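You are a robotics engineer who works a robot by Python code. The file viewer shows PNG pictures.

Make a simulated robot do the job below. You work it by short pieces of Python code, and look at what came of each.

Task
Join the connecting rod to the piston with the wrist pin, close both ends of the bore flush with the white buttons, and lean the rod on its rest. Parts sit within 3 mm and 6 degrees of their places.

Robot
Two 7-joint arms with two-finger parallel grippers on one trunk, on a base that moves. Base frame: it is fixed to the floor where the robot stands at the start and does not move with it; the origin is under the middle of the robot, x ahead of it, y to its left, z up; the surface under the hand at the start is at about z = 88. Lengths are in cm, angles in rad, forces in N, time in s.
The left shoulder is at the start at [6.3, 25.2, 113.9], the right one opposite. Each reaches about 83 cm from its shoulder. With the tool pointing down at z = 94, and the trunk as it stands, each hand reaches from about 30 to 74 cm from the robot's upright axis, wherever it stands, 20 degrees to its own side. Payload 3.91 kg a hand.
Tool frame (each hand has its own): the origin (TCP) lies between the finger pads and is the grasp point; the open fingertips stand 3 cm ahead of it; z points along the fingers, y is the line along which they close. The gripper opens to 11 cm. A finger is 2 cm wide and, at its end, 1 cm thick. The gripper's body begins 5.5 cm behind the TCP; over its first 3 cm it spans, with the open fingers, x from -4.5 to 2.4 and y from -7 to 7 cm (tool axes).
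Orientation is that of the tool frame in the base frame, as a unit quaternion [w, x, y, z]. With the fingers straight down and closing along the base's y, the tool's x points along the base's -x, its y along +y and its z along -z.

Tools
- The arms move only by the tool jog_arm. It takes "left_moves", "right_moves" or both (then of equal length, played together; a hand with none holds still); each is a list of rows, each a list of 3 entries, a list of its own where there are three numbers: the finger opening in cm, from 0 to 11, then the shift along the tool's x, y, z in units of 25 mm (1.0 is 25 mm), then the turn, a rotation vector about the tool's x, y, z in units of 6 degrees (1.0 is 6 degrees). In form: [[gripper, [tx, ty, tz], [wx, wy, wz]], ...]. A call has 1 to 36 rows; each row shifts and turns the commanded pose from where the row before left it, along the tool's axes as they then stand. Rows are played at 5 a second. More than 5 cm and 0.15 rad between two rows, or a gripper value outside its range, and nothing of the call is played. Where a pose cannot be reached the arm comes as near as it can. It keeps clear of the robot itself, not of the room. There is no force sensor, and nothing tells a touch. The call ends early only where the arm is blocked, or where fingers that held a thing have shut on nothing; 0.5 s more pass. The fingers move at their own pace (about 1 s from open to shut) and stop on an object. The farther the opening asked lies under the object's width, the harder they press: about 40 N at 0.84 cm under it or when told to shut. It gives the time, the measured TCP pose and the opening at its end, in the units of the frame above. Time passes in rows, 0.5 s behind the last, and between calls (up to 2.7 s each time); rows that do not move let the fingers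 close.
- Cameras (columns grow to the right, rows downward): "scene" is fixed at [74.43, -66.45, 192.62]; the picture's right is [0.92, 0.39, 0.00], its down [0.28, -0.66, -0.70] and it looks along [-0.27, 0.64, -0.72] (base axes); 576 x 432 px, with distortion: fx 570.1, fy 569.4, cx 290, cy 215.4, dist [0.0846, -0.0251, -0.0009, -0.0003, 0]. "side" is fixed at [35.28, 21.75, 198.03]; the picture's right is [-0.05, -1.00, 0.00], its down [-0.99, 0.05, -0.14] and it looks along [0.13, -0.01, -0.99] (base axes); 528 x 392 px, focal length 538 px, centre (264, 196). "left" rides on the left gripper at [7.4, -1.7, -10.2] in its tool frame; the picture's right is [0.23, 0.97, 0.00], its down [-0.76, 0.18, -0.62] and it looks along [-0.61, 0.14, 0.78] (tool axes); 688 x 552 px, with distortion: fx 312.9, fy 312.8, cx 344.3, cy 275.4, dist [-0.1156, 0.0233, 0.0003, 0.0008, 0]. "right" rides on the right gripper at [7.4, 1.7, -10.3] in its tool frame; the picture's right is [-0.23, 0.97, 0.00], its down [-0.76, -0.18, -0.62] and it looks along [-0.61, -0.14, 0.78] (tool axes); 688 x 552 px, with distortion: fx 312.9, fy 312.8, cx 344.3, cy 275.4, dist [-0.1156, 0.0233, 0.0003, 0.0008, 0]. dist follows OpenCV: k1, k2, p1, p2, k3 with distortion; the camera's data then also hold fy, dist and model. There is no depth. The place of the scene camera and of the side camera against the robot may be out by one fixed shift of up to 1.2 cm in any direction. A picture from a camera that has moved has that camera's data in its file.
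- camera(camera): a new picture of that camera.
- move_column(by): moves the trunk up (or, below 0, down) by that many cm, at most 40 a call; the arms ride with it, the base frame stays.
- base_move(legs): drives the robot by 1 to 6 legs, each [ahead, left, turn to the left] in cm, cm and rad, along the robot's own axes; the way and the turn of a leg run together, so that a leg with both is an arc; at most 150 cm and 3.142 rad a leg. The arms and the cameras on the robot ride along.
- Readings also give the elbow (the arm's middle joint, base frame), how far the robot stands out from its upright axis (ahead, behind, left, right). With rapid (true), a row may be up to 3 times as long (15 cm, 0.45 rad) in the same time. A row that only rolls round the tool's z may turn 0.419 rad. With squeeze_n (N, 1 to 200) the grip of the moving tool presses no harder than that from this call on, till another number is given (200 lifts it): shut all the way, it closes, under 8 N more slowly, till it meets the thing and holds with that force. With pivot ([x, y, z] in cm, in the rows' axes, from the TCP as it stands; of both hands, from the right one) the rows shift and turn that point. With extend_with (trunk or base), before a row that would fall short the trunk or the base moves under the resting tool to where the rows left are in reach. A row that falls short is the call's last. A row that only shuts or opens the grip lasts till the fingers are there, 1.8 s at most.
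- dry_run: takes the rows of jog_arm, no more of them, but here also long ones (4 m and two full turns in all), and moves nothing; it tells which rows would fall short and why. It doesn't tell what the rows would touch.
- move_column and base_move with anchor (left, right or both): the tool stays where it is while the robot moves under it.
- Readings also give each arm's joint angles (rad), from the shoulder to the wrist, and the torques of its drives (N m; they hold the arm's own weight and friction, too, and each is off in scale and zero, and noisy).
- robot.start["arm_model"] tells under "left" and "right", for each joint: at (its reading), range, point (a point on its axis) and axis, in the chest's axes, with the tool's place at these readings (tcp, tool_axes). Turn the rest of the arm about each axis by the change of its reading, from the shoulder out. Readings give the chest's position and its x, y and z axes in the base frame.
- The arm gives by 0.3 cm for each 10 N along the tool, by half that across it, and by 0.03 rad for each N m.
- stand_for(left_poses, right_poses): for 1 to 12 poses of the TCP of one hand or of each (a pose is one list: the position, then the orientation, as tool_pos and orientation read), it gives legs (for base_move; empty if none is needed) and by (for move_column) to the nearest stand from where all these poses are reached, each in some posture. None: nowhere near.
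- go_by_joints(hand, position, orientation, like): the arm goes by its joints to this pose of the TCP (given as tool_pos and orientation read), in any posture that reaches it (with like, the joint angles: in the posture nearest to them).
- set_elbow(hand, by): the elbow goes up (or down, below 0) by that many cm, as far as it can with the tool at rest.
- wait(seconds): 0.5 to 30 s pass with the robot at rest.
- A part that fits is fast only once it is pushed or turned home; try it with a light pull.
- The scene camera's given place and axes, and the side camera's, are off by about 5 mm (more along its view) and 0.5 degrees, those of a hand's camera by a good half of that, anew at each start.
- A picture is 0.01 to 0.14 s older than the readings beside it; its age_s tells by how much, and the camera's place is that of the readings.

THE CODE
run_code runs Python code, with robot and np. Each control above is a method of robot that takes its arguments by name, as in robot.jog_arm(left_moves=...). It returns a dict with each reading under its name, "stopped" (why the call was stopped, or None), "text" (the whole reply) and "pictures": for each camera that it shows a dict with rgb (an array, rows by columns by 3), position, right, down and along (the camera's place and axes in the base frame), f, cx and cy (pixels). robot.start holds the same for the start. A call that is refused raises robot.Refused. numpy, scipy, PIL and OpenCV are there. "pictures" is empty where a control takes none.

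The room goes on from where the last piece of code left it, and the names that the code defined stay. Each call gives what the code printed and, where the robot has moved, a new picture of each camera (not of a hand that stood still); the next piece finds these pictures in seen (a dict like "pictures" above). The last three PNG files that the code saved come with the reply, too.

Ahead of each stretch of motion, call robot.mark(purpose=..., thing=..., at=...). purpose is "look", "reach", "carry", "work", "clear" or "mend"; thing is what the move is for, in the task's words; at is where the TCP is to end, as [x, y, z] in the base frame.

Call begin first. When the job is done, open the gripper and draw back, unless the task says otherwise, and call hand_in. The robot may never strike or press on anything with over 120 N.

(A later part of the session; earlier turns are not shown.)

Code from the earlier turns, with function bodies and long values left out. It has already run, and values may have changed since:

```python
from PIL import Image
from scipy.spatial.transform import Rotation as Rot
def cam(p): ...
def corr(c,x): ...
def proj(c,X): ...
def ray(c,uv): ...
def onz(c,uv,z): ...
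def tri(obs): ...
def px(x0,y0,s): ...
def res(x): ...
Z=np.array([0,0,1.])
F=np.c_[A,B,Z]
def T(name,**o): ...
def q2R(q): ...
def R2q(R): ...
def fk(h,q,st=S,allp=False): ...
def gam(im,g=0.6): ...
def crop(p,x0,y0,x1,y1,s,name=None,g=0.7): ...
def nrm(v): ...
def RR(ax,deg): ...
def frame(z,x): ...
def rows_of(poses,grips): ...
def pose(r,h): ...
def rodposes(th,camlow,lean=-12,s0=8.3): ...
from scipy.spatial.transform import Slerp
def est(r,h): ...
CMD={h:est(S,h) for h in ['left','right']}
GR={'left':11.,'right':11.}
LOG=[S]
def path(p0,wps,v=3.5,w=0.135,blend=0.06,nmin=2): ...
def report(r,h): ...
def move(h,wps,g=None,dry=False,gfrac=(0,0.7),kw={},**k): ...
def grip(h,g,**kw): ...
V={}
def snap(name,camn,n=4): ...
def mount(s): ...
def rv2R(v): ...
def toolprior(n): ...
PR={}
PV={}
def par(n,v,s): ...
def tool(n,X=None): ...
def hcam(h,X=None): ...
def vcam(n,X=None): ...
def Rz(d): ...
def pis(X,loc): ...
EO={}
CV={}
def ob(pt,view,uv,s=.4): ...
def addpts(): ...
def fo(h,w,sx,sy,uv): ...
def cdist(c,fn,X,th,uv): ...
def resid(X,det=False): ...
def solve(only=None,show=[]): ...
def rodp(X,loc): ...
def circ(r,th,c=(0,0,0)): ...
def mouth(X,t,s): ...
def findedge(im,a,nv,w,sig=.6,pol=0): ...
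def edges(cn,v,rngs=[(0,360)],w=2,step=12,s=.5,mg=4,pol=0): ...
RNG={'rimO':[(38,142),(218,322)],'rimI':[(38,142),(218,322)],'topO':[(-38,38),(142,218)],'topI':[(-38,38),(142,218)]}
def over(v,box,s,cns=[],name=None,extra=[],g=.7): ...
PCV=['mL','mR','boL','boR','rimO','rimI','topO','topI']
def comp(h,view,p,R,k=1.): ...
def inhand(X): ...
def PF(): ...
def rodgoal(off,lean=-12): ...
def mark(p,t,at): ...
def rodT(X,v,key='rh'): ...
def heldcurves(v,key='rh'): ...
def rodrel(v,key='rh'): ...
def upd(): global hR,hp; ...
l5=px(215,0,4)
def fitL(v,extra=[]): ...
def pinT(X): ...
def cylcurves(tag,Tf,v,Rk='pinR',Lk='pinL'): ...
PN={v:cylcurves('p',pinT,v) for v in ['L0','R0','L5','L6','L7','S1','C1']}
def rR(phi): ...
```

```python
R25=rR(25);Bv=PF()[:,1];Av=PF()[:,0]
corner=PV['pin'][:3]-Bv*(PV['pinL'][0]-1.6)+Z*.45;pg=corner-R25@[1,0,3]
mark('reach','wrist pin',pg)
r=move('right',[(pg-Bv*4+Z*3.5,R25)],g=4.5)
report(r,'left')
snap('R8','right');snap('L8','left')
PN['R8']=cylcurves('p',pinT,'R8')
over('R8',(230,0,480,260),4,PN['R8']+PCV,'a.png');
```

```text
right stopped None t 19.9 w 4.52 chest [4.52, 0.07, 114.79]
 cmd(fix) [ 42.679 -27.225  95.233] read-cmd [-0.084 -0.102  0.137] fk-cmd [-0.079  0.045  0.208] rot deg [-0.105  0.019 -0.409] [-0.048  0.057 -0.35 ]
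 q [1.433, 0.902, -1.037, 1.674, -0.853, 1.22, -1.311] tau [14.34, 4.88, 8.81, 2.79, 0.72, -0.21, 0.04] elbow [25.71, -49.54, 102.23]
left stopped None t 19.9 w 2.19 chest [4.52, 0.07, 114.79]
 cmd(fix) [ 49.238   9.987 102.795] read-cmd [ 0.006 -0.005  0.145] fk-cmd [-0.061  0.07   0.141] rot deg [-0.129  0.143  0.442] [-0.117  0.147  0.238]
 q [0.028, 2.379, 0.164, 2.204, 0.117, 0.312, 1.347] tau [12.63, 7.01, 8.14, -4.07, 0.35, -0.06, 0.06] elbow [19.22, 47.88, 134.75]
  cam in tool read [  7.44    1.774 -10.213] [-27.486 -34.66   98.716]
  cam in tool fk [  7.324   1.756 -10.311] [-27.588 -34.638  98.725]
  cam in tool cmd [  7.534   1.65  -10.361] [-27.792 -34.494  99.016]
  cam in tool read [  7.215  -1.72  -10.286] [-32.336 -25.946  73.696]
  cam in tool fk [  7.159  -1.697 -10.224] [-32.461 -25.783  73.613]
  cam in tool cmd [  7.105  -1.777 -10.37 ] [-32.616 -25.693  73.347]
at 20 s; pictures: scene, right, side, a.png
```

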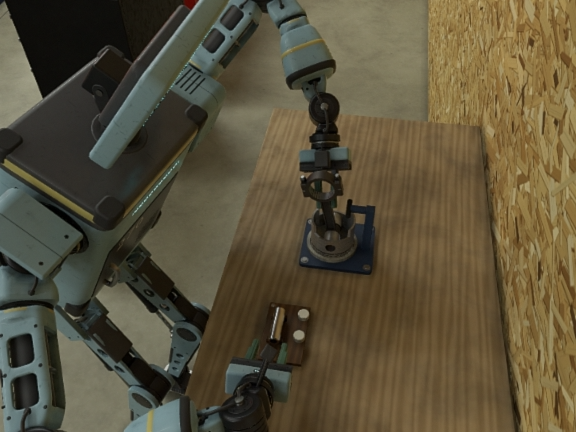

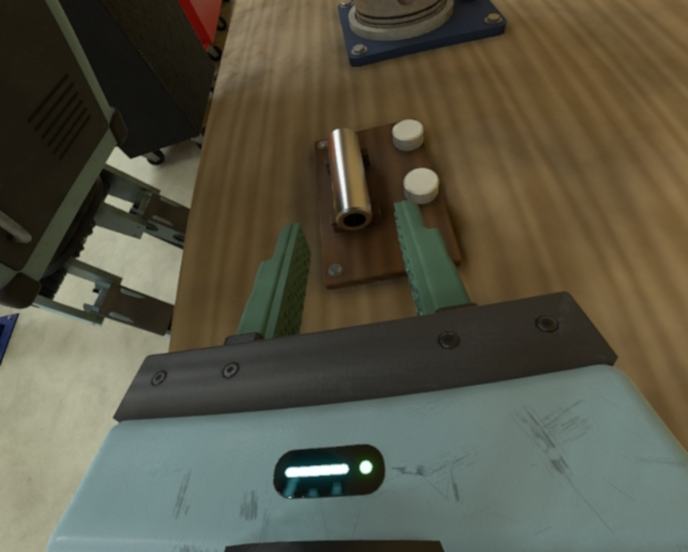

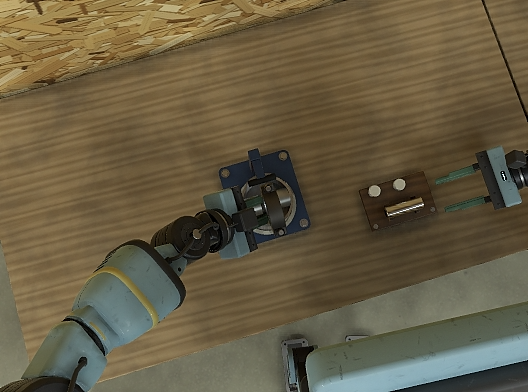

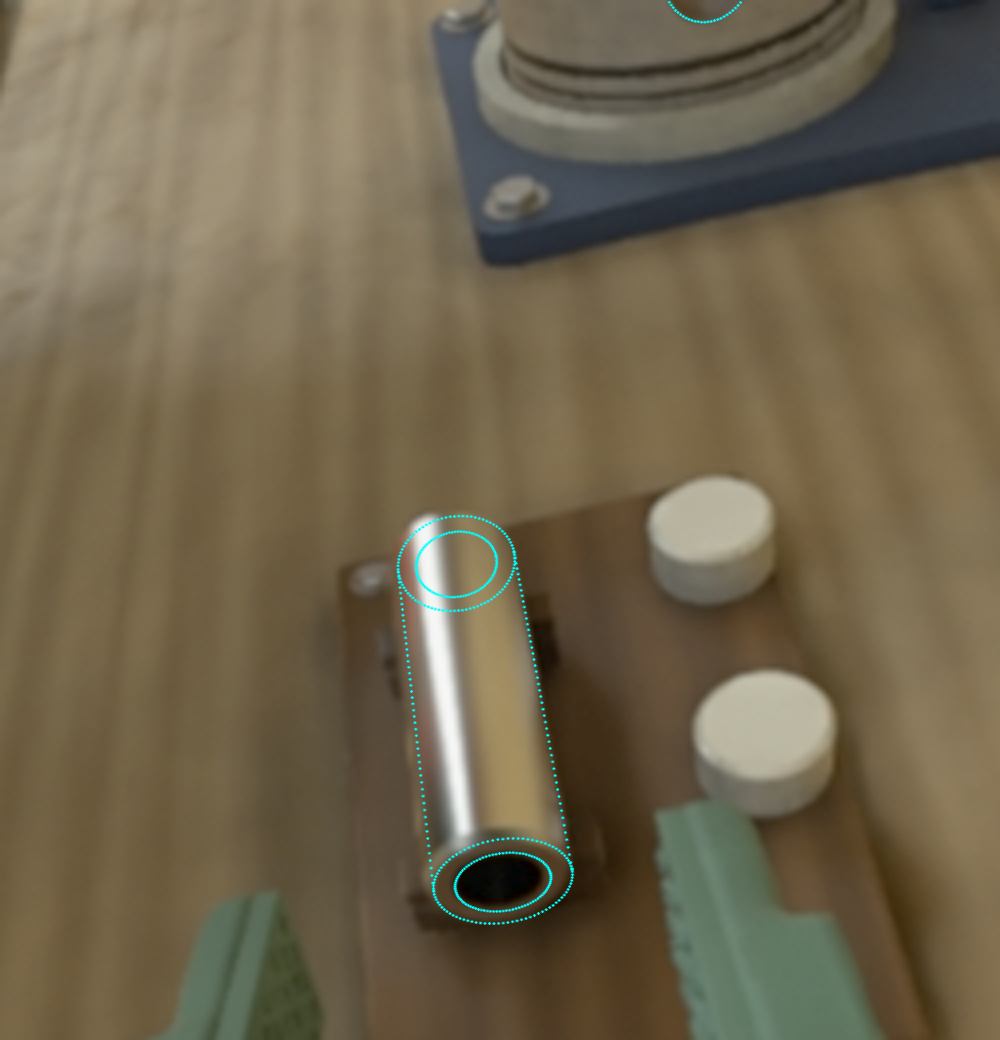

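```python
r8=px(230,0,4)
ob('bNR','R8',r8(517,202),.5);ob('sL','R8',r8(370,581),.5);ob('btL','R8',r8(712,521));ob('btR','R8',r8(765,725))
fo('right',4.52,1,-1,r8(277,891));fo('right',4.52,1,1,r8(658,813))
crop(V['R8'],300,185,420,295,9,'a.png',g=.5)
crop(V['R8'],470,0,520,45,9,'b.png')
print(T)
def T(name,**o):
    X,r=tri([(vcam(k),v) for k,v in o.items()]); print(name,X,'fix',X@F,r); return X
print('cradle top corners L0',onz(vcam('L0'),[px(50,115,8)(185,138),px(50,115,8)(228,133)],90.3)@F, 'base',onz(vcam('L0'),[px(50,115,8)(216,125),px(50,115,8)(260,122)],88.9)@F)
print('cradle base R8',onz(vcam('R8'),[r8(420,930)],88.9)@F)
```

```text
<function T at 0x7fc136f82e80>
cradle top corners L0 [[ 40.902 -20.825  90.3  ]
 [ 40.884 -19.964  90.3  ]] base [[ 40.999 -21.329  88.9  ]
 [ 41.015 -20.443  88.9  ]]
cradle base R8 [[ 40.917 -20.826  88.9  ]]
at 20 s; pictures: a.png, b.png
```

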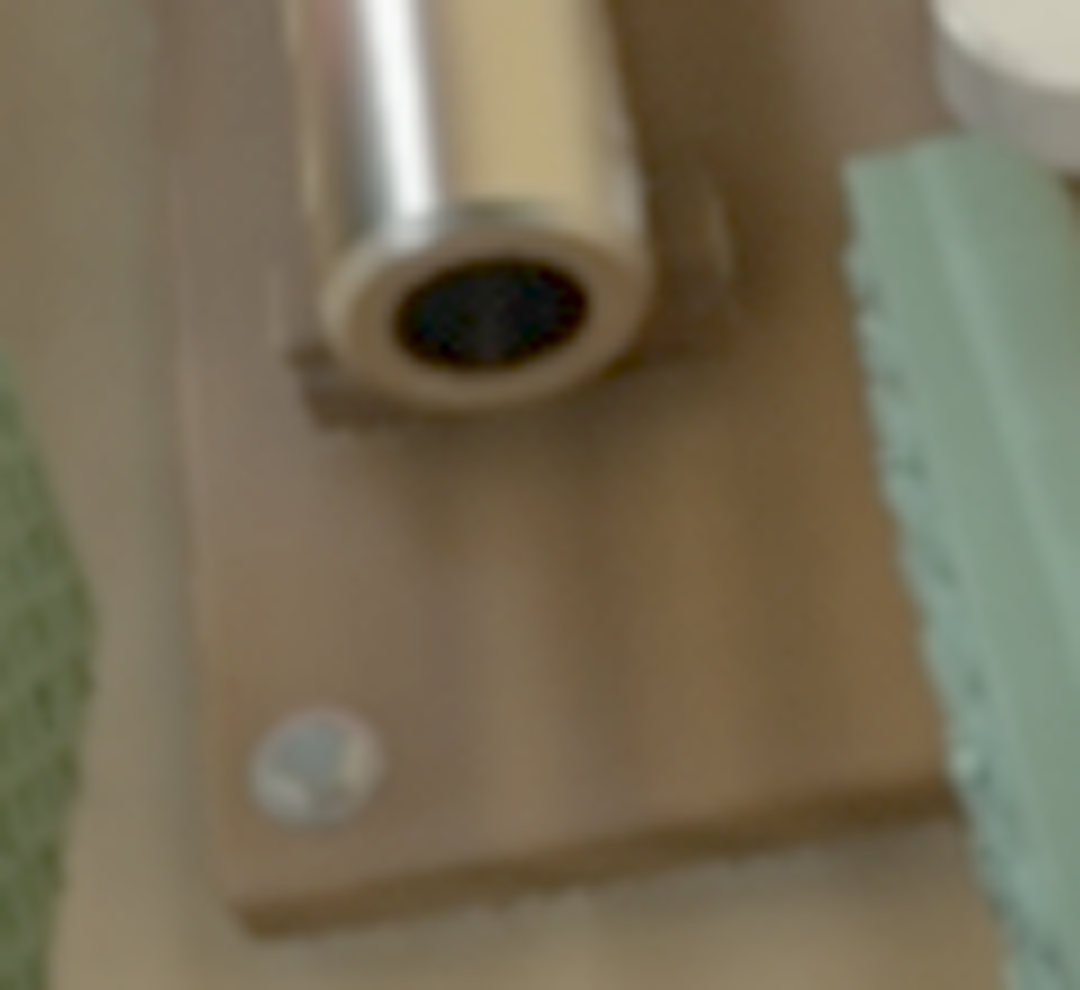

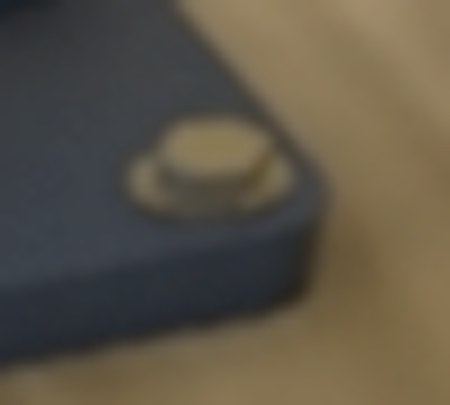

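```python
r8b=px(300,185,9)
ob('sR','R8',r8b(317,768),.4);ob('bFR','R8',px(470,0,9)(212,181),.5);fo('right',4.52,-1,-1,r8b(102,620))
solve(only=['vR8','right'] if 'vR8' in PR else None)
for it in range(2):
    edges('pI-R8','R8',w=1.5,step=15);edges('pO+R8','R8',[(30,130)],w=1.5,step=12)
    edges('ps+R8','R8',[(-80,81)],w=2,step=16,mg=2);edges('ps-R8','R8',[(-80,81)],w=2,step=16,mg=2)
    solve(only=None if it else ['pin','pinL','pinR'],show=['pin','pinL','pinR','right','vR8','pis','psR','pbtL','pbtR','fing'] if it else [])
T('cradle top',L0=px(50,115,8)(185,138),R8=r8b(288,345))
T('cradle base',L0=px(50,115,8)(222,130),R8=r8b(312,428))
T('cradleL top',L6=px(215,145,8)(168,168),L5=l5(78,620),L7=l5(82,742),L0=px(50,115,8)(518,112))
T('cradleL base',L6=px(215,145,8)(168,97),L5=l5(78,592),L7=l5(82,714),L0=px(50,115,8)(538,98))
T('cradleR far top',L6=px(215,145,8)(418,305),R8=r8b(712,190))
over('R8',(310,115,390,245),8,PN['R8'],'a.png');
rodrel('L7')
```

```text
cost 152.3 1071 bad {}
cost 175.9 1110 bad {('ps+R8', 'R8'): 2.4}
cost 185.7 1119 bad {('ps+R8', 'R8'): 2.9}
  pin [45.711 -7.262 90.996 13.409] +- [0.032 0.039 0.038 0.159] fix [ 42.675 -17.918  90.996]
  pinL [3.764] +- [0.015] 
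  pinR [1.104 0.704] +- [0.008 0.008] 
  right [-0.261 -0.089 -0.565 -0.001 -0.002 -0.003] +- [0.03  0.04  0.063 0.002 0.002 0.001] fix [-0.274 -0.024 -0.565]
  vR8 [ 0.015  0.003  0.004  0.    -0.     0.   ] +- [0.036 0.043 0.043 0.001 0.001 0.001] fix [ 0.015 -0.     0.004]
  pis [47.916 20.05  93.023 13.794] +- [0.025 0.031 0.035 0.125] fix [51.308  8.086 93.023]
  psR [ 45.251 -13.613  89.15 ] +- [0.042 0.048 0.058] fix [ 40.719 -23.978  89.15 ]
  pbtL [49.505 -1.93  90.139] +- [0.036 0.045 0.045] fix [ 47.627 -13.641  90.139]
  pbtR [50.595 -7.15  90.18 ] +- [0.038 0.046 0.048] fix [ 47.445 -18.971  90.18 ]
  fing [0.979 0.104 2.998] +- [0.011 0.016 0.04 ] fix [ 0.975 -0.131  2.998]
cradle top [ 44.817 -10.632  90.217] fix [ 41.005 -20.979  90.217] [array([0.2, 0.4]), array([-0.2,  0.1])]
cradle base [ 44.814 -10.71   89.223] fix [ 40.984 -21.054  89.223] [array([-0.2, -0.6]), array([ 0.3, -0.1])]
cradleL top [43.32  -4.376 90.234] fix [ 41.039 -14.547  90.234] [array([ 0.2, -1.3]), array([0. , 0.3]), array([-0.5,  0.8]), array([-0.2,  0.3])]
cradleL base [43.338 -4.647 89.13 ] fix [ 40.991 -14.814  89.13 ] [array([0.3, 0.1]), array([ 0.2, -0. ]), array([-0.4, -0.1]), array([ 0.1, -0.2])]
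cradleR far top [47.901 -9.275 90.245] fix [ 44.323 -20.395  90.245] [array([-0.1,  0. ]), array([ 0.1, -0. ])]
eye rel bore [-0.023 -0.034  0.043] axis [-0.002  1.    -0.002] len [ 0.204 -0.002 -0.979]
at 20 s; pictures: a.png
```

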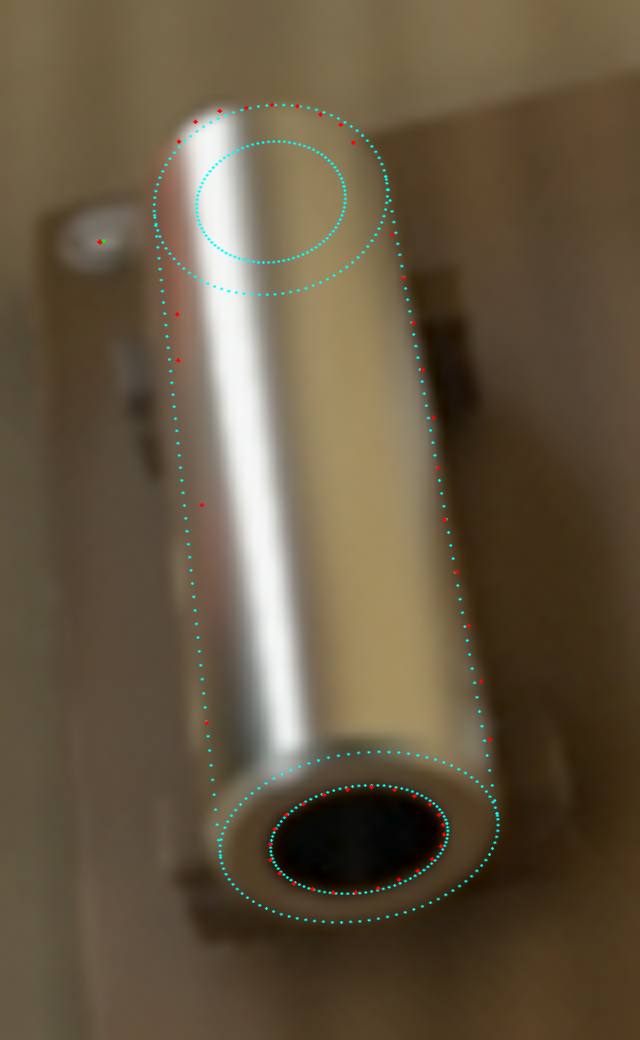

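```python
EO.pop(('ps+R8','R8'));EO.pop(('ps-R8','R8'))
PR['pin'][0][3]=13.7;PR['pin'][1][3]=.1
solve(only=['pin','pinL','pinR','vR8'],show=['pin','pinL','pinR'])
Bv=PF()[:,1];Av=PF()[:,0];R25=rR(25)
low=PV['pin'][:3]-Bv*(PV['pinL'][0]-1.25)-Z*.53;pg=low-R25@[-1,0,3]
gp=comp('right','R8',pg,R25)
r=move('right',[(gp[0]-Bv*.8+Z*1.0,gp[1]),gp],g=3.6,v=1.5)
snap('R9','right')
PN['R9']=cylcurves('p',pinT,'R9')
over('R9',(260,60,480,290),5,PN['R9'],'a.png');
```

```text
cost 166.6 1104 bad {}
  pin [45.701 -7.261 91.003 13.686] +- [0.01  0.014 0.015 0.086] fix [ 42.665 -17.916  91.003]
  pinL [3.767] +- [0.013] 
  pinR [1.103 0.701] +- [0.01  0.008] 
right stopped None t 21.7 w 3.6 chest [4.52, 0.08, 114.79]
 cmd(fix) [ 42.69  -22.693  92.49 ] read-cmd [-0.039  0.098 -0.16 ] fk-cmd [-0.066  0.066 -0.023] rot deg [-0.346  0.078 -0.236] [-0.342  0.076 -0.242]
 q [1.395, 0.826, -1.079, 1.705, -0.932, 1.126, -1.286] tau [14.13, 4.15, 8.8, 3.32, 0.83, -0.16, 0.01] elbow [27.06, -47.81, 100.29]
  cam in tool read [  7.439   1.728 -10.256] [-27.309 -34.545  98.746]
  cam in tool fk [  7.329   1.756 -10.168] [-27.308 -34.554  98.742]
  cam in tool cmd [  7.391   1.68  -10.06 ] [-27.703 -34.699  98.926]
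at 22 s; pictures: scene, right, side, a.png
```

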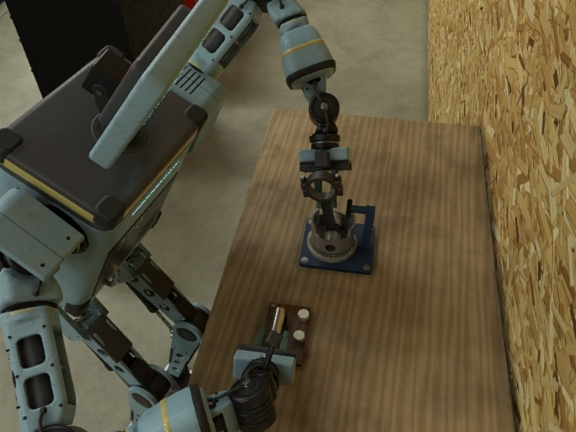

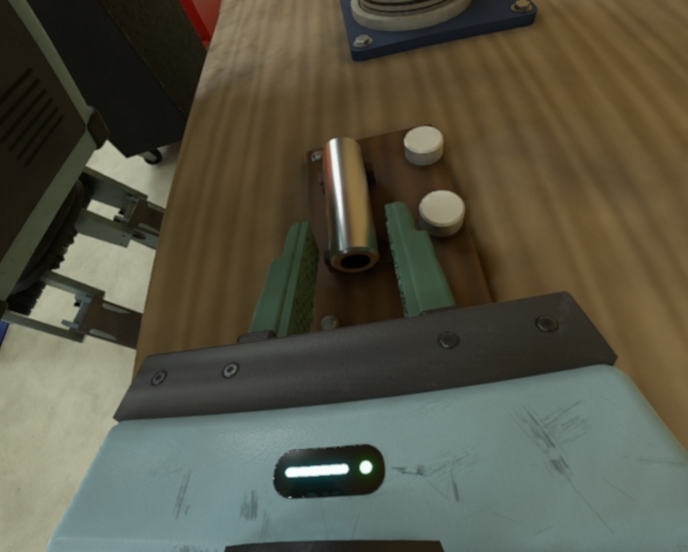

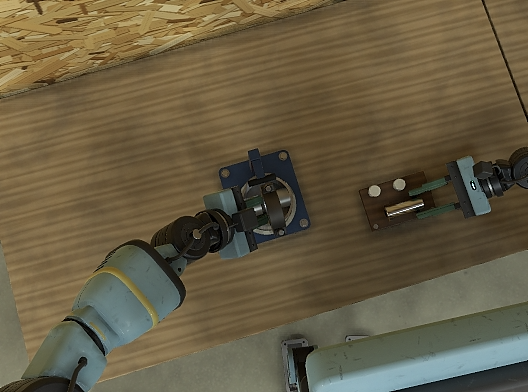

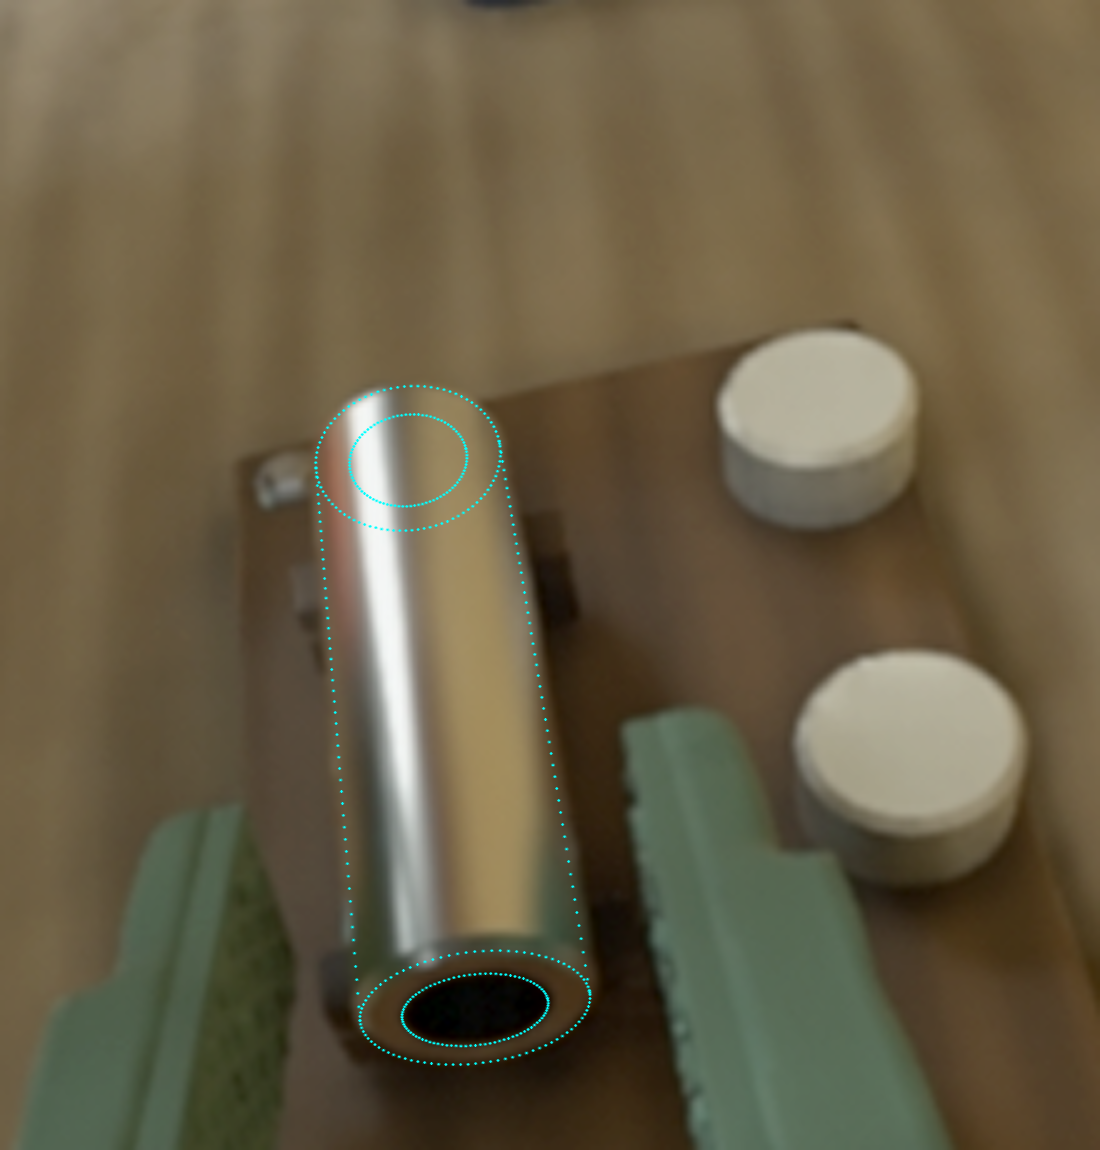

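```python
r9=px(260,60,5)
par('btn',[1.15,0.03,1.05],[.1,.05,.2])
for n in 'LR':
    CV['bt'+n]=lambda X,t,n=n:circ(X['btn'][0],t,(0,0,-X['btn'][1]))@F.T+X['pbt'+n]
    CV['bb'+n]=lambda X,t,n=n:circ(X['btn'][0],t,(0,0,-X['btn'][2]))@F.T+X['pbt'+n]
ob('sL','R9',r9(288,480),.6);ob('bNR','R9',(363,42),.8);ob('btL','R9',r9(818,393),.6);ob('btR','R9',r9(911,736),.6)
fo('right',3.6,1,-1,r9(243,803));fo('right',3.6,1,1,r9(623,726))
for it in range(2):
    edges('pI-R9','R9',w=1.3,step=15)
    for v in ['R8','R9']:
        for n in 'LR': edges('bt'+n,v,[(0,170)],w=1.5,step=15);edges('bb'+n,v,[(240,330)],w=1.5,step=15)
    for v in ['L5','L6']:
        for n in 'LR': edges('bt'+n,v,[(200,340)],w=1.2,step=20);edges('bb'+n,v,[(30,150)],w=1.2,step=20)
    solve(show=['pin','pinL','pinR','right','vR9','btn','pbtL','pbtR'] if it else [])
tt,Rt=tool('R9');print('low corner',(tt+Rt@[-1,0,3])@F,'rel pin',(tt+Rt@[-1,0,3]-PV['pin'][:3])@F,Rt.T@Bv)
```

```text
cost 174.4 1247 bad {}
cost 175.6 1257 bad {}
  pin [45.699 -7.262 91.004 13.713] +- [0.029 0.036 0.035 0.086] fix [ 42.664 -17.916  91.004]
  pinL [3.767] +- [0.015] 
  pinR [1.104 0.703] +- [0.01  0.006] 
  right [-0.253 -0.091 -0.579 -0.002 -0.003 -0.003] +- [0.028 0.038 0.059 0.002 0.001 0.001] fix [-0.267 -0.028 -0.579]
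  vR9 [-0.013 -0.028  0.022  0.    -0.     0.   ] +- [0.029 0.035 0.036 0.001 0.001 0.001] fix [-0.019 -0.024  0.022]
  btn [ 1.165 -0.048  1.02 ] +- [0.01  0.043 0.044] fix [ 1.12  -0.324  1.02 ]
  pbtL [49.515 -1.942 90.17 ] +- [0.028 0.036 0.051] fix [ 47.635 -13.655  90.17 ]
  pbtR [50.613 -7.151 90.191] +- [0.03  0.037 0.052] fix [ 47.463 -18.976  90.191]
low corner [ 42.619 -20.33   90.223] rel pin [-0.045 -2.414 -0.781] [0.425 0.003 0.905]
at 22 s; pictures: none, as the robot has not moved
```

```python
p,R=CMD['right']
r=move('right',[(p+Z*.26-Bv*.06+Av*.04,R)])
snap('R10','right')
PN['R10']=cylcurves('p',pinT,'R10')
def fitR_tray(v,pin=True,btn='LR'):
    par('v'+v,np.zeros(6),np.r_[[.06]*3,[.0012]*3])
    for w in [2.2,1.2]:
        if pin: edges('pI-'+v,v,w=w,step=15)
        for n in btn: edges('bt'+n,v,[(0,170)],w=w,step=15);edges('bb'+n,v,[(240,330)],w=w,step=15)
        solve(only=['v'+v],show=['v'+v] if w<2 else [])
fitR_tray('R10')
tt,Rt=tool('R10');rel=(tt+Rt@[-1,0,3]-PV['pin'][:3])@F;print('rel pin',rel,Rt.T@Bv)
if -0.68<rel[2]<-0.38:
    r=grip('right',0);snap('R11','right');PN['R11']=cylcurves('p',pinT,'R11');fitR_tray('R11',False)
    over('R11',(260,60,480,290),5,PN['R11'],'a.png');
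```

```text
right stopped None t 22.8 w 3.6 chest [4.51, 0.07, 114.79]
 cmd(fix) [ 42.73  -22.753  92.75 ] read-cmd [ 0.125  0.108 -0.1  ] fk-cmd [-0.026  0.12  -0.015] rot deg [-0.232  0.089 -0.122] [-0.303  0.16  -0.166]
 q [1.4, 0.824, -1.077, 1.703, -0.93, 1.131, -1.281] tau [14.86, 3.32, 8.74, 2.68, 0.76, -0.13, 0.02] elbow [27.02, -47.69, 100.43]
  cam in tool read [  7.441   1.58  -10.279] [-27.55  -34.479  98.814]
  cam in tool fk [  7.349   1.722 -10.264] [-27.499 -34.41   98.742]
  cam in tool cmd [  7.433   1.71  -10.112] [-27.776 -34.629  98.933]
cost 183.6 1323 bad {}
cost 179.0 1322 bad {}
  vR10 [ 0.003 -0.029  0.002 -0.    -0.    -0.   ] +- [0.008 0.014 0.023 0.001 0.001 0.001] fix [-0.003 -0.029  0.002]
rel pin [ 0.091 -2.468 -0.492] [0.425 0.003 0.905]
right stopped None t 23.3 w 2.24 chest [4.51, 0.07, 114.79]
 cmd(fix) [ 42.73  -22.753  92.75 ] read-cmd [ 0.154  0.1   -0.13 ] fk-cmd [0.021 0.1   0.006] rot deg [ 0.184  0.172 -0.321] [ 0.169  0.162 -0.142]
 q [1.396, 0.822, -1.073, 1.698, -0.923, 1.133, -1.288] tau [14.54, 3.35, 8.82, 2.93, 0.81, -0.19, -0.03] elbow [26.66, -47.54, 100.38]
  cam in tool read [  7.454   1.615 -10.198] [-27.343 -34.67   98.682]
  cam in tool fk [  7.326   1.731 -10.148] [-27.422 -34.554  98.824]
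  cam in tool cmd [  7.336   1.768 -10.083] [-27.267 -34.449  99.067]
cost 183.4 1364 bad {}
cost 183.7 1364 bad {}
  vR11 [ 0.002 -0.047  0.022  0.     0.     0.   ] +- [0.012 0.027 0.032 0.001 0.001 0.001] fix [-0.009 -0.047  0.022]
at 23 s; pictures: scene, right, side, a.png
```

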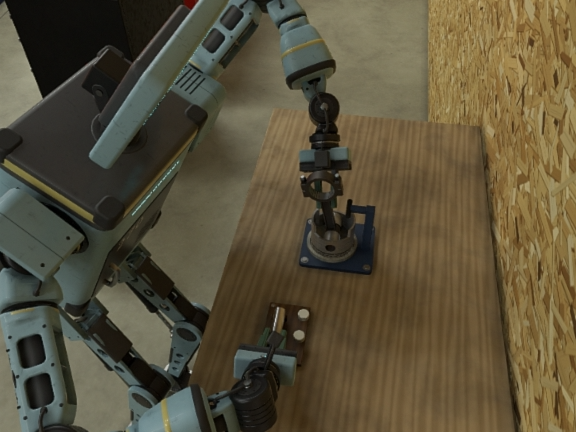

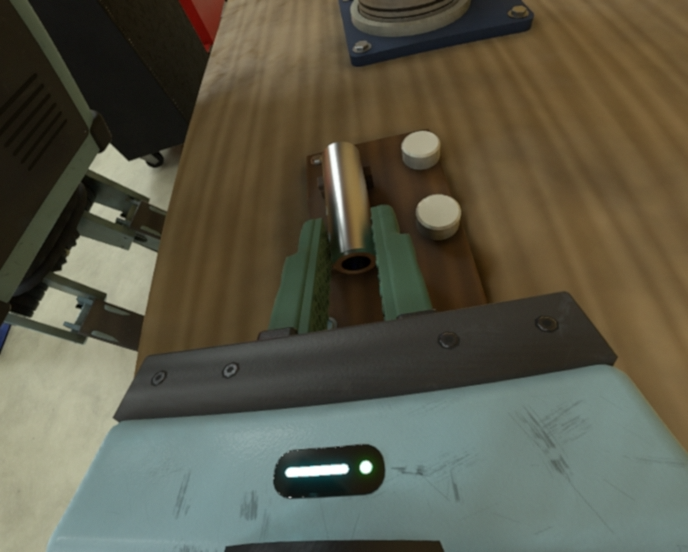

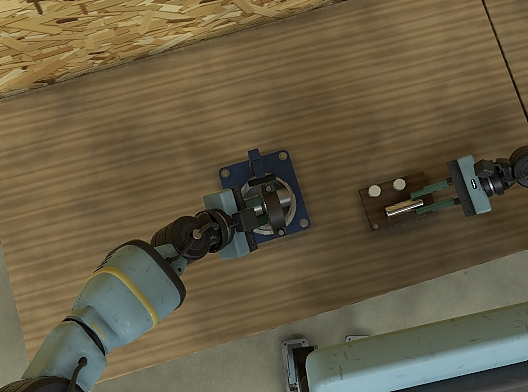

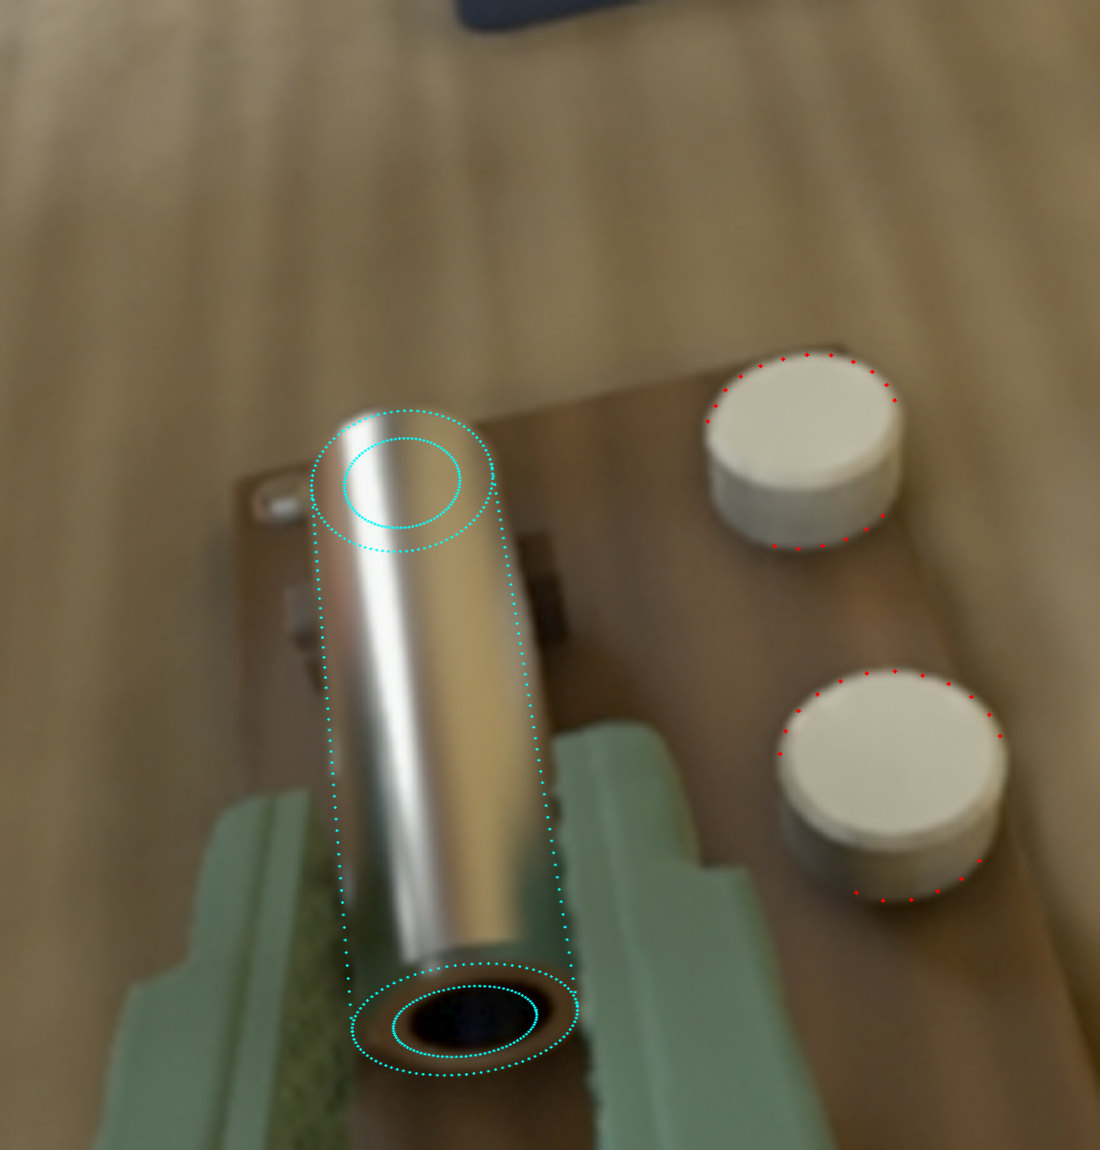

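```python
tt,Rt=tool('R11');c,Rp=pinT(PV)
php=Rt.T@(c-tt);php[1]=0;ax=Rt.T@Rp[:,1];ax[1]=0;ax=nrm(ax);phR=np.c_[np.array([0,1.,0]),ax,np.cross([0,1.,0],ax)];print(Rt.T@Rp,phR,php)
par('ph',np.zeros(6),np.r_[.08,.03,.08,.008,.02,.008])
GP2=php-ax*3
def pinH(X):
    d=X['ph'];D=rv2R(d[3:]);return GP2+D@(php-GP2)+d[:3],D@phR
def pinHT(v):
    def f(X):
        p,R=pinH(X);t,Rt=tool(v,X);return t+Rt@p,Rt@R
    return f
def pingoal(depth,off=(0,0)):
    p,R=pinH(PV);Fm=PF();Rt=Fm@R.T
    c=PV['pis'][:3]+Fm@[off[0],-PV['pR'][0]+depth-PV['pinL'][0],off[1]]
    return c-Rt@p,Rt
def pinrel(v):
    c,R=pinHT(v)(PV);Fm=PF();tip=(c+R[:,1]*PV['pinL'][0]-PV['pis'][:3])@Fm;tail=(c-R[:,1]*PV['pinL'][0]-PV['pis'][:3])@Fm
    print('tip',tip,'depth',round(tip[1]+PV['pR'][0],2),'tail',tail,'axis',R[:,1]@Fm)
e=comp('right','R10',*pingoal(-1.5),.7);p,R=CMD['right']
mark('carry','wrist pin',pingoal(-0.3)[0])
r=move('right',[(p+Z*2.4,R),(e[0]-Bv*3+Z*.4,e[1]),e],v=2.2,blend=.04)
snap('R12','right');snap('L12','left');snap('S12','side');snap('C12','scene')
PN['R12']=cylcurves('p',pinHT('R12'),'R12');PN['S12']=cylcurves('p',pinHT('R12'),'S12');PN['C12']=cylcurves('p',pinHT('R12'),'C12')
pinrel('R12')
over('R12',(230,0,490,290),4,PN['R12']+PCV+['nest'],'a.png');
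Image.fromarray(np.hstack([over('S12',(260,160,360,230),7,PN['S12']+PCV),over('C12',(285,220,365,290),7,PN['C12']+['mR'])])).save('b.png')
```

```text
[[ 0.001  0.418  0.909]
 [ 1.     0.003 -0.003]
 [-0.004  0.909 -0.418]] [[ 0.     0.418  0.909]
 [ 1.     0.     0.   ]
 [ 0.     0.909 -0.418]] [0.456 0.    5.027]
right stopped None t 26.1 w 2.24 chest [4.61, -0.07, 114.77]
 cmd(fix) [51.283 -7.032 94.74 ] read-cmd [ 0.124  0.063 -0.13 ] fk-cmd [ 0.09  -0.065  0.01 ] rot deg [ 0.186 -0.187 -0.318] [ 0.119 -0.12  -0.255]
 q [1.564, 0.37, -1.185, 1.426, -1.072, 1.004, -1.115] tau [18.32, -1.61, 9.07, 3.47, 0.92, -0.42, 0.0] elbow [35.41, -34.48, 100.36]
  cam in tool read [  7.481   1.7   -10.186] [-27.453 -34.628  98.774]
  cam in tool fk [  7.395   1.714 -10.022] [-27.461 -34.497  98.783]
  cam in tool cmd [  7.357   1.753 -10.109] [-27.556 -34.175  98.902]
  cam in tool read [  7.215  -1.711 -10.282] [-32.351 -25.989  73.691]
  cam in tool fk [  7.293  -1.748 -10.316] [-32.391 -25.866  73.647]
  cam in tool cmd [  7.112  -1.77  -10.36 ] [-32.631 -25.737  73.342]
tip [ 0.114 -6.516  0.015] depth -1.48 tail [  0.091 -14.049  -0.03 ] axis [0.003 1.    0.006]
at 26 s; pictures: scene, right, side, a.png, b.png
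```

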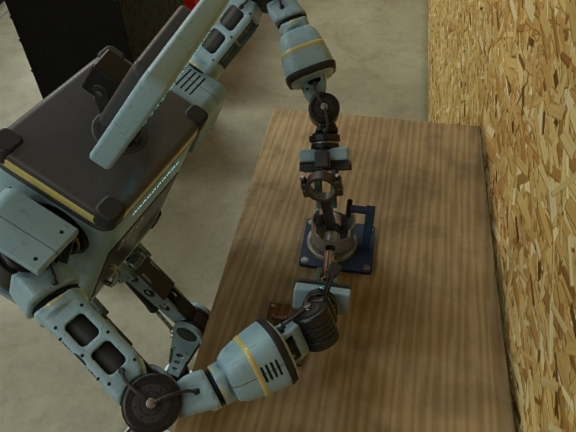

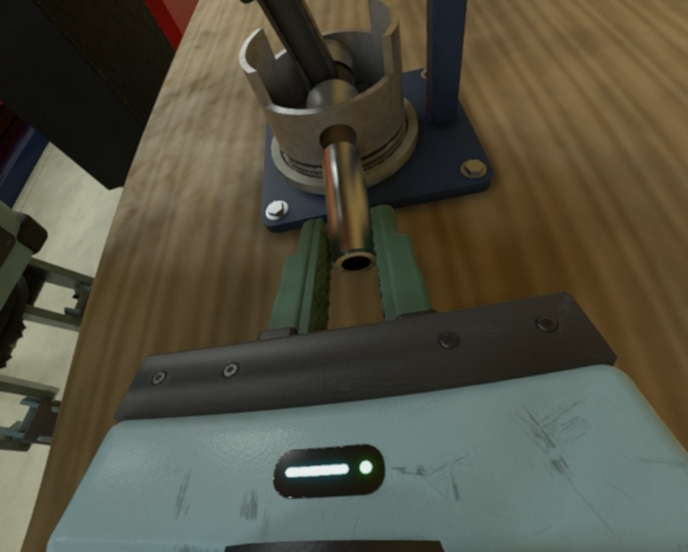

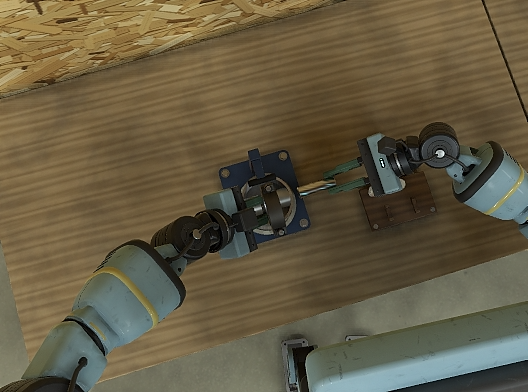

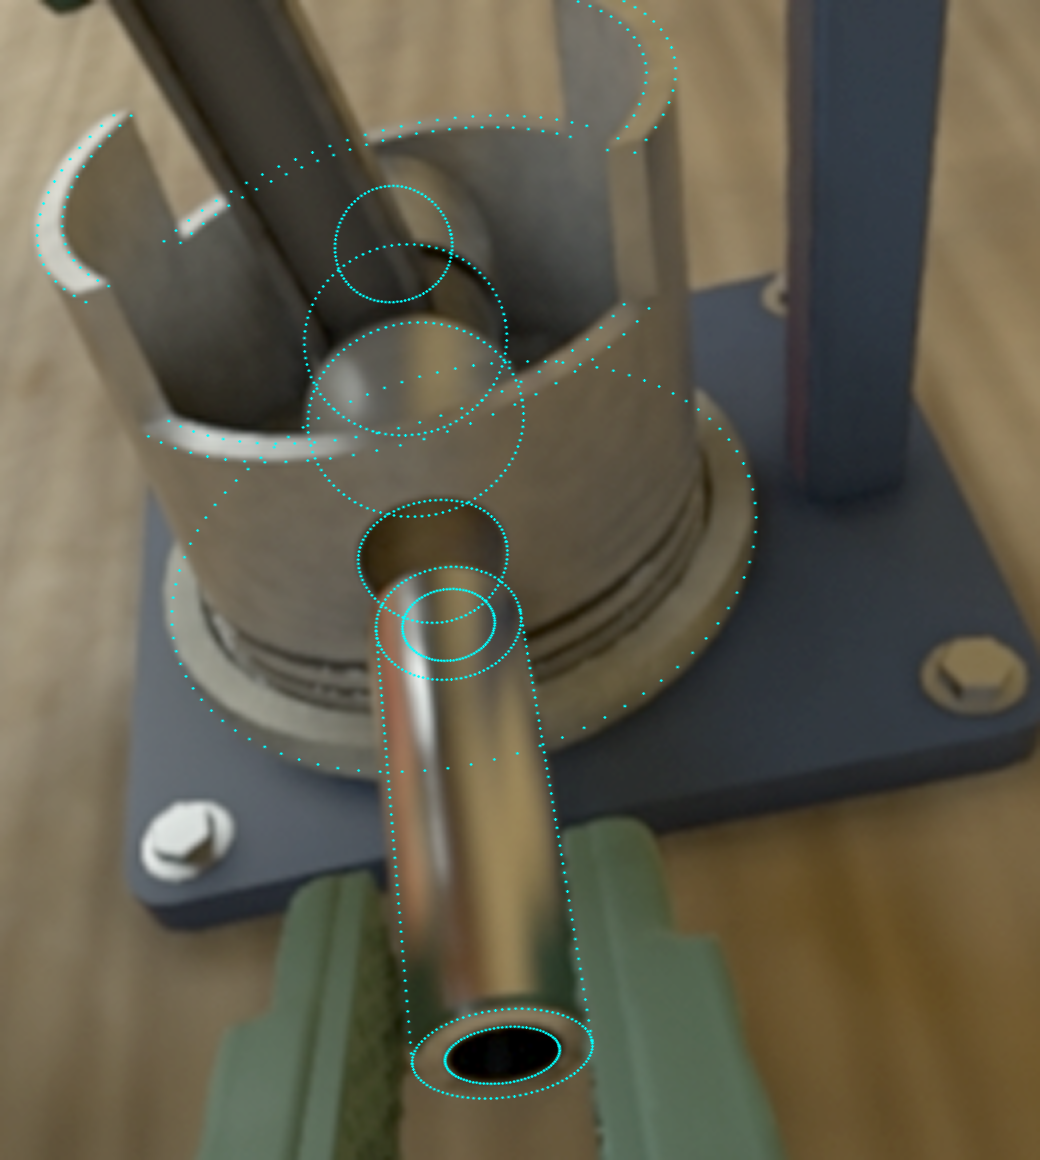

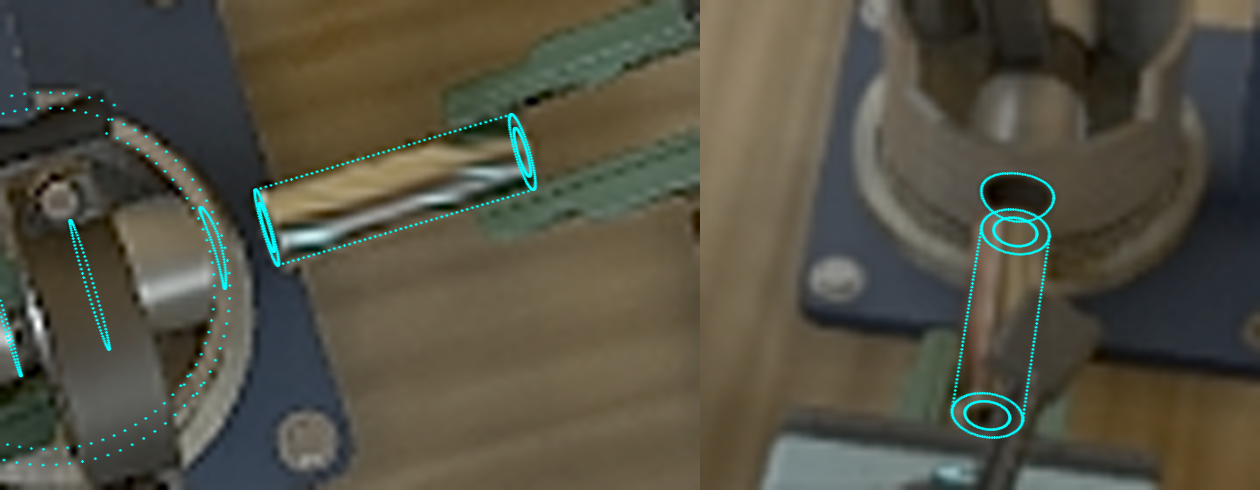

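```python
ob('bNR','R12',r8(187,840),.5);ob('bFR','R12',r8(974,675),.5)
def fitR(v,mouth=[(-20,200)],only=True,w0=2.2):
    par('v'+v,np.zeros(6),np.r_[[.06]*3,[.0012]*3])
    for w in [w0,1.2]:
        if mouth: edges('mR',v,mouth,w=w,step=10,mg=2)
        edges('boR',v,[(20,160)],w=w,step=10,mg=2)
        edges('topO',v,[(146,212)],w=w,step=6,mg=3);edges('topI',v,[(146,212)],w=w,step=6,mg=3);edges('rimI',v,[(222,250),(292,316)],w=min(w,2),step=6,mg=3)
        if w<2: edges('rimO',v,[(226,255)],w=w,step=6,mg=3)
        solve(only=['v'+v],show=['v'+v] if w<2 else [])
fitR('R12')
par('pinS',[1.16,0],.05);par('pinN',[1.05,0],.1)
for v in ['R9','R10','R12']:
    Tf=pinT if v!='R12' else pinHT(v)
    cylcurves('q',Tf,v,'pinS');cylcurves('n',Tf,v,'pinN')
    edges('nO+'+v,v,[(40,125)],w=2,step=8,mg=2)
EO.pop(('pO+R8','R8'))
edges('pI-R12','R12',w=1.3,step=12)
for n in '+-': edges('qs'+n+'R12','R12',[(-10,70)],w=1.5,step=8,mg=2,s=.8)
solve(show=['ph','pinS','pinN','pinL','right','pis','bR','vR12','fix'])
pinrel('R12')
heldcurves('L12');fitL('L12',[(42,70)]);rodrel('L12')
over('R12',(290,100,410,285),6,['qs+R12','qs-R12','nO+R12','mR'],'a.png');
```

```text
cost 200.7 1440 bad {}
cost 208.3 1451 bad {}
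  vR12 [ 0.015 -0.059 -0.03  -0.001  0.    -0.   ] +- [0.016 0.024 0.024 0.001 0.001 0.001] fix [ 0.001 -0.06  -0.03 ]
cost 209.8 1522 bad {}
  ph [-0.049  0.007  0.073  0.011  0.011 -0.004] +- [0.04  0.014 0.056 0.005 0.005 0.008] fix [-0.045  0.018  0.073]
  pinS [1.165 0.   ] +- [0.014 0.05 ] 
  pinN [1.12 0.  ] +- [0.033 0.1  ] 
  pinL [3.759] +- [0.019] 
  right [-0.251 -0.087 -0.622 -0.002 -0.003 -0.003] +- [0.025 0.034 0.051 0.002 0.001 0.001] fix [-0.265 -0.025 -0.622]
  pis [47.916 20.055 93.026 13.774] +- [0.021 0.025 0.027 0.105] fix [51.309  8.091 93.026]
  bR [1.18] +- [0.005] 
  vR12 [ 0.012 -0.04  -0.037 -0.001  0.     0.   ] +- [0.028 0.042 0.037 0.001 0.001 0.001] fix [ 0.002 -0.041 -0.037]
  fix [49.367 20.412 89.126 13.756  7.209  6.186] +- [0.023 0.028 0.031 0.094 0.014 0.015] fix [52.804  8.094 89.126]
tip [ 0.039 -6.53  -0.041] depth -1.49 tail [  0.105 -14.047  -0.16 ] axis [-0.009  1.     0.016]
cost 217.7 1568 bad {}
cost 222.3 1586 bad {}
  vL12 [-0.015  0.057 -0.081 -0.001  0.001  0.   ] +- [0.009 0.015 0.012 0.001 0.001 0.001] fix [-0.001  0.059 -0.081]
eye rel bore [-0.025 -0.031  0.072] axis [-0.001  1.    -0.003] len [ 0.204 -0.002 -0.979]
at 26 s; pictures: a.png
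```

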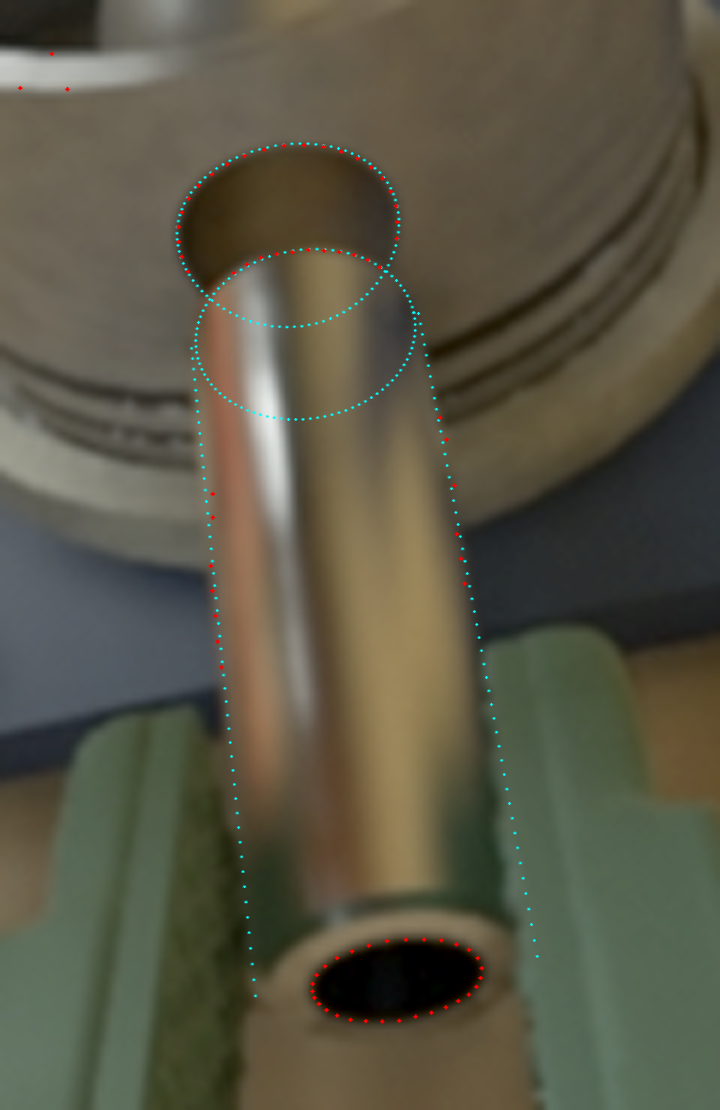

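```python
PR['ph'][1][:]=[.03,.03,.03,.008,.015,.008]
solve(only=['ph','pinS','pinN'],show=['ph']);pinrel('R12')
def move2(lw,rw,n=4,gl=None,gr=None):
    mv={}
    sp=np.minimum(1,np.minimum(np.arange(n)+1,n-np.arange(n))/3.);t=np.r_[0,np.cumsum(sp)]/sp.sum();t[-1]=1
    for h,w,g in [('left',lw,gl),('right',rw,gr)]:
        p0,R0=CMD[h];sl=Slerp([0,1],Rot.from_matrix([R0,w[1]]));ps=[(p0+(w[0]-p0)*u,sl(u).as_matrix()) for u in t]
        g=GR[h] if g is None else g
        mv[h+'_moves']=rows_of(ps,[g]*n);CMD[h]=w;GR[h]=g
    r=robot.jog_arm(**mv);LOG.append(r);report(r,'left');report(r,'right');return r
pl,Rl=CMD['left']
r=move2((pl-Z*.06+Av*.02,Rl),comp('right','R12',*pingoal(-0.25)),n=4)
def lookpin(n):
    v='R%d'%n;snap(v,'right');fitR(v,mouth=[(20,160)]);pinrel(v)
    cs=cylcurves('q',pinHT(v),v,'pinS')+cylcurves('n',pinHT(v),v,'pinN')+cylcurves('p',pinHT(v),v)
    l='L%d'%n;snap(l,'left');fitL(l,[(42,70)]);rodrel(l);heldcurves(l)
    Image.fromarray(np.hstack([over(v,(270,60,430,290),4,['qs+'+v,'qs-'+v,'nO+'+v,'pI-'+v,'mR','boR','rimO']),over(l,(260,0,480,230),4,PCV+['hOb'+l])])).save('a.png')
lookpin(13)
```

```text
cost 223.3 1586 bad {}
  ph [-0.012  0.013  0.019  0.012  0.006 -0.004] +- [0.017 0.007 0.024 0.005 0.003 0.008] fix [-0.008  0.016  0.019]
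tip [ 0.043 -6.564 -0.016] depth -1.52 tail [  0.111 -14.081  -0.101] axis [-0.009  1.     0.011]
left stopped None t 27.1 w 2.19 chest [4.61, -0.07, 114.77]
 cmd(fix) [ 49.258   9.987 102.735] read-cmd [ 0.015 -0.012 -0.015] fk-cmd [-0.    -0.122  0.123] rot deg [-0.096  0.227  0.234] [-0.121  0.137  0.205]
 q [0.026, 2.379, 0.166, 2.203, 0.117, 0.311, 1.346] tau [12.41, 6.35, 8.27, -4.15, 0.33, -0.12, 0.0] elbow [19.32, 47.51, 134.33]
right stopped None t 27.1 w 2.24 chest [4.61, -0.07, 114.77]
 cmd(fix) [51.167 -5.74  94.854] read-cmd [-0.011  0.016 -0.244] fk-cmd [ 0.094 -0.026 -0.014] rot deg [-0.194  0.265 -0.082] [-0.144  0.171 -0.287]
 q [1.578, 0.351, -1.206, 1.438, -1.1, 0.977, -1.065] tau [18.66, -0.97, 9.23, 3.83, 0.82, -0.55, 0.02] elbow [35.66, -34.18, 100.47]
  cam in tool read [  7.572   1.765 -10.128] [-27.522 -34.292  98.964]
  cam in tool fk [ 7.392  1.7   -9.979] [-27.411 -34.516  98.869]
  cam in tool cmd [ 7.385  1.797 -9.983] [-27.609 -34.554  99.18 ]
cost 236.9 1651 bad {}
cost 239.8 1656 bad {}
  vR13 [ 0.003  0.009  0.029 -0.    -0.     0.001] +- [0.018 0.025 0.024 0.001 0.001 0.001] fix [0.005 0.008 0.029]
tip [-0.084 -5.233 -0.04 ] depth -0.19 tail [ -0.072 -12.751  -0.005] axis [-0.002  1.    -0.005]
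  cam in tool read [  7.292  -1.616 -10.259] [-32.55  -25.718  73.864]
  cam in tool fk [  7.459  -1.632 -10.244] [-32.503 -25.696  73.781]
  cam in tool cmd [  7.294  -1.65  -10.232] [-32.648 -25.633  73.537]
cost 256.1 1708 bad {}
cost 249.6 1718 bad {}
  vL13 [-0.017  0.036 -0.03  -0.     0.001  0.   ] +- [0.009 0.015 0.012 0.001 0.001 0.001] fix [-0.008  0.039 -0.03 ]
eye rel bore [ 0.041 -0.038 -0.085] axis [ 0.001  1.    -0.001] len [ 0.204 -0.001 -0.979]
at 27 s; pictures: scene, right, side, a.png
```

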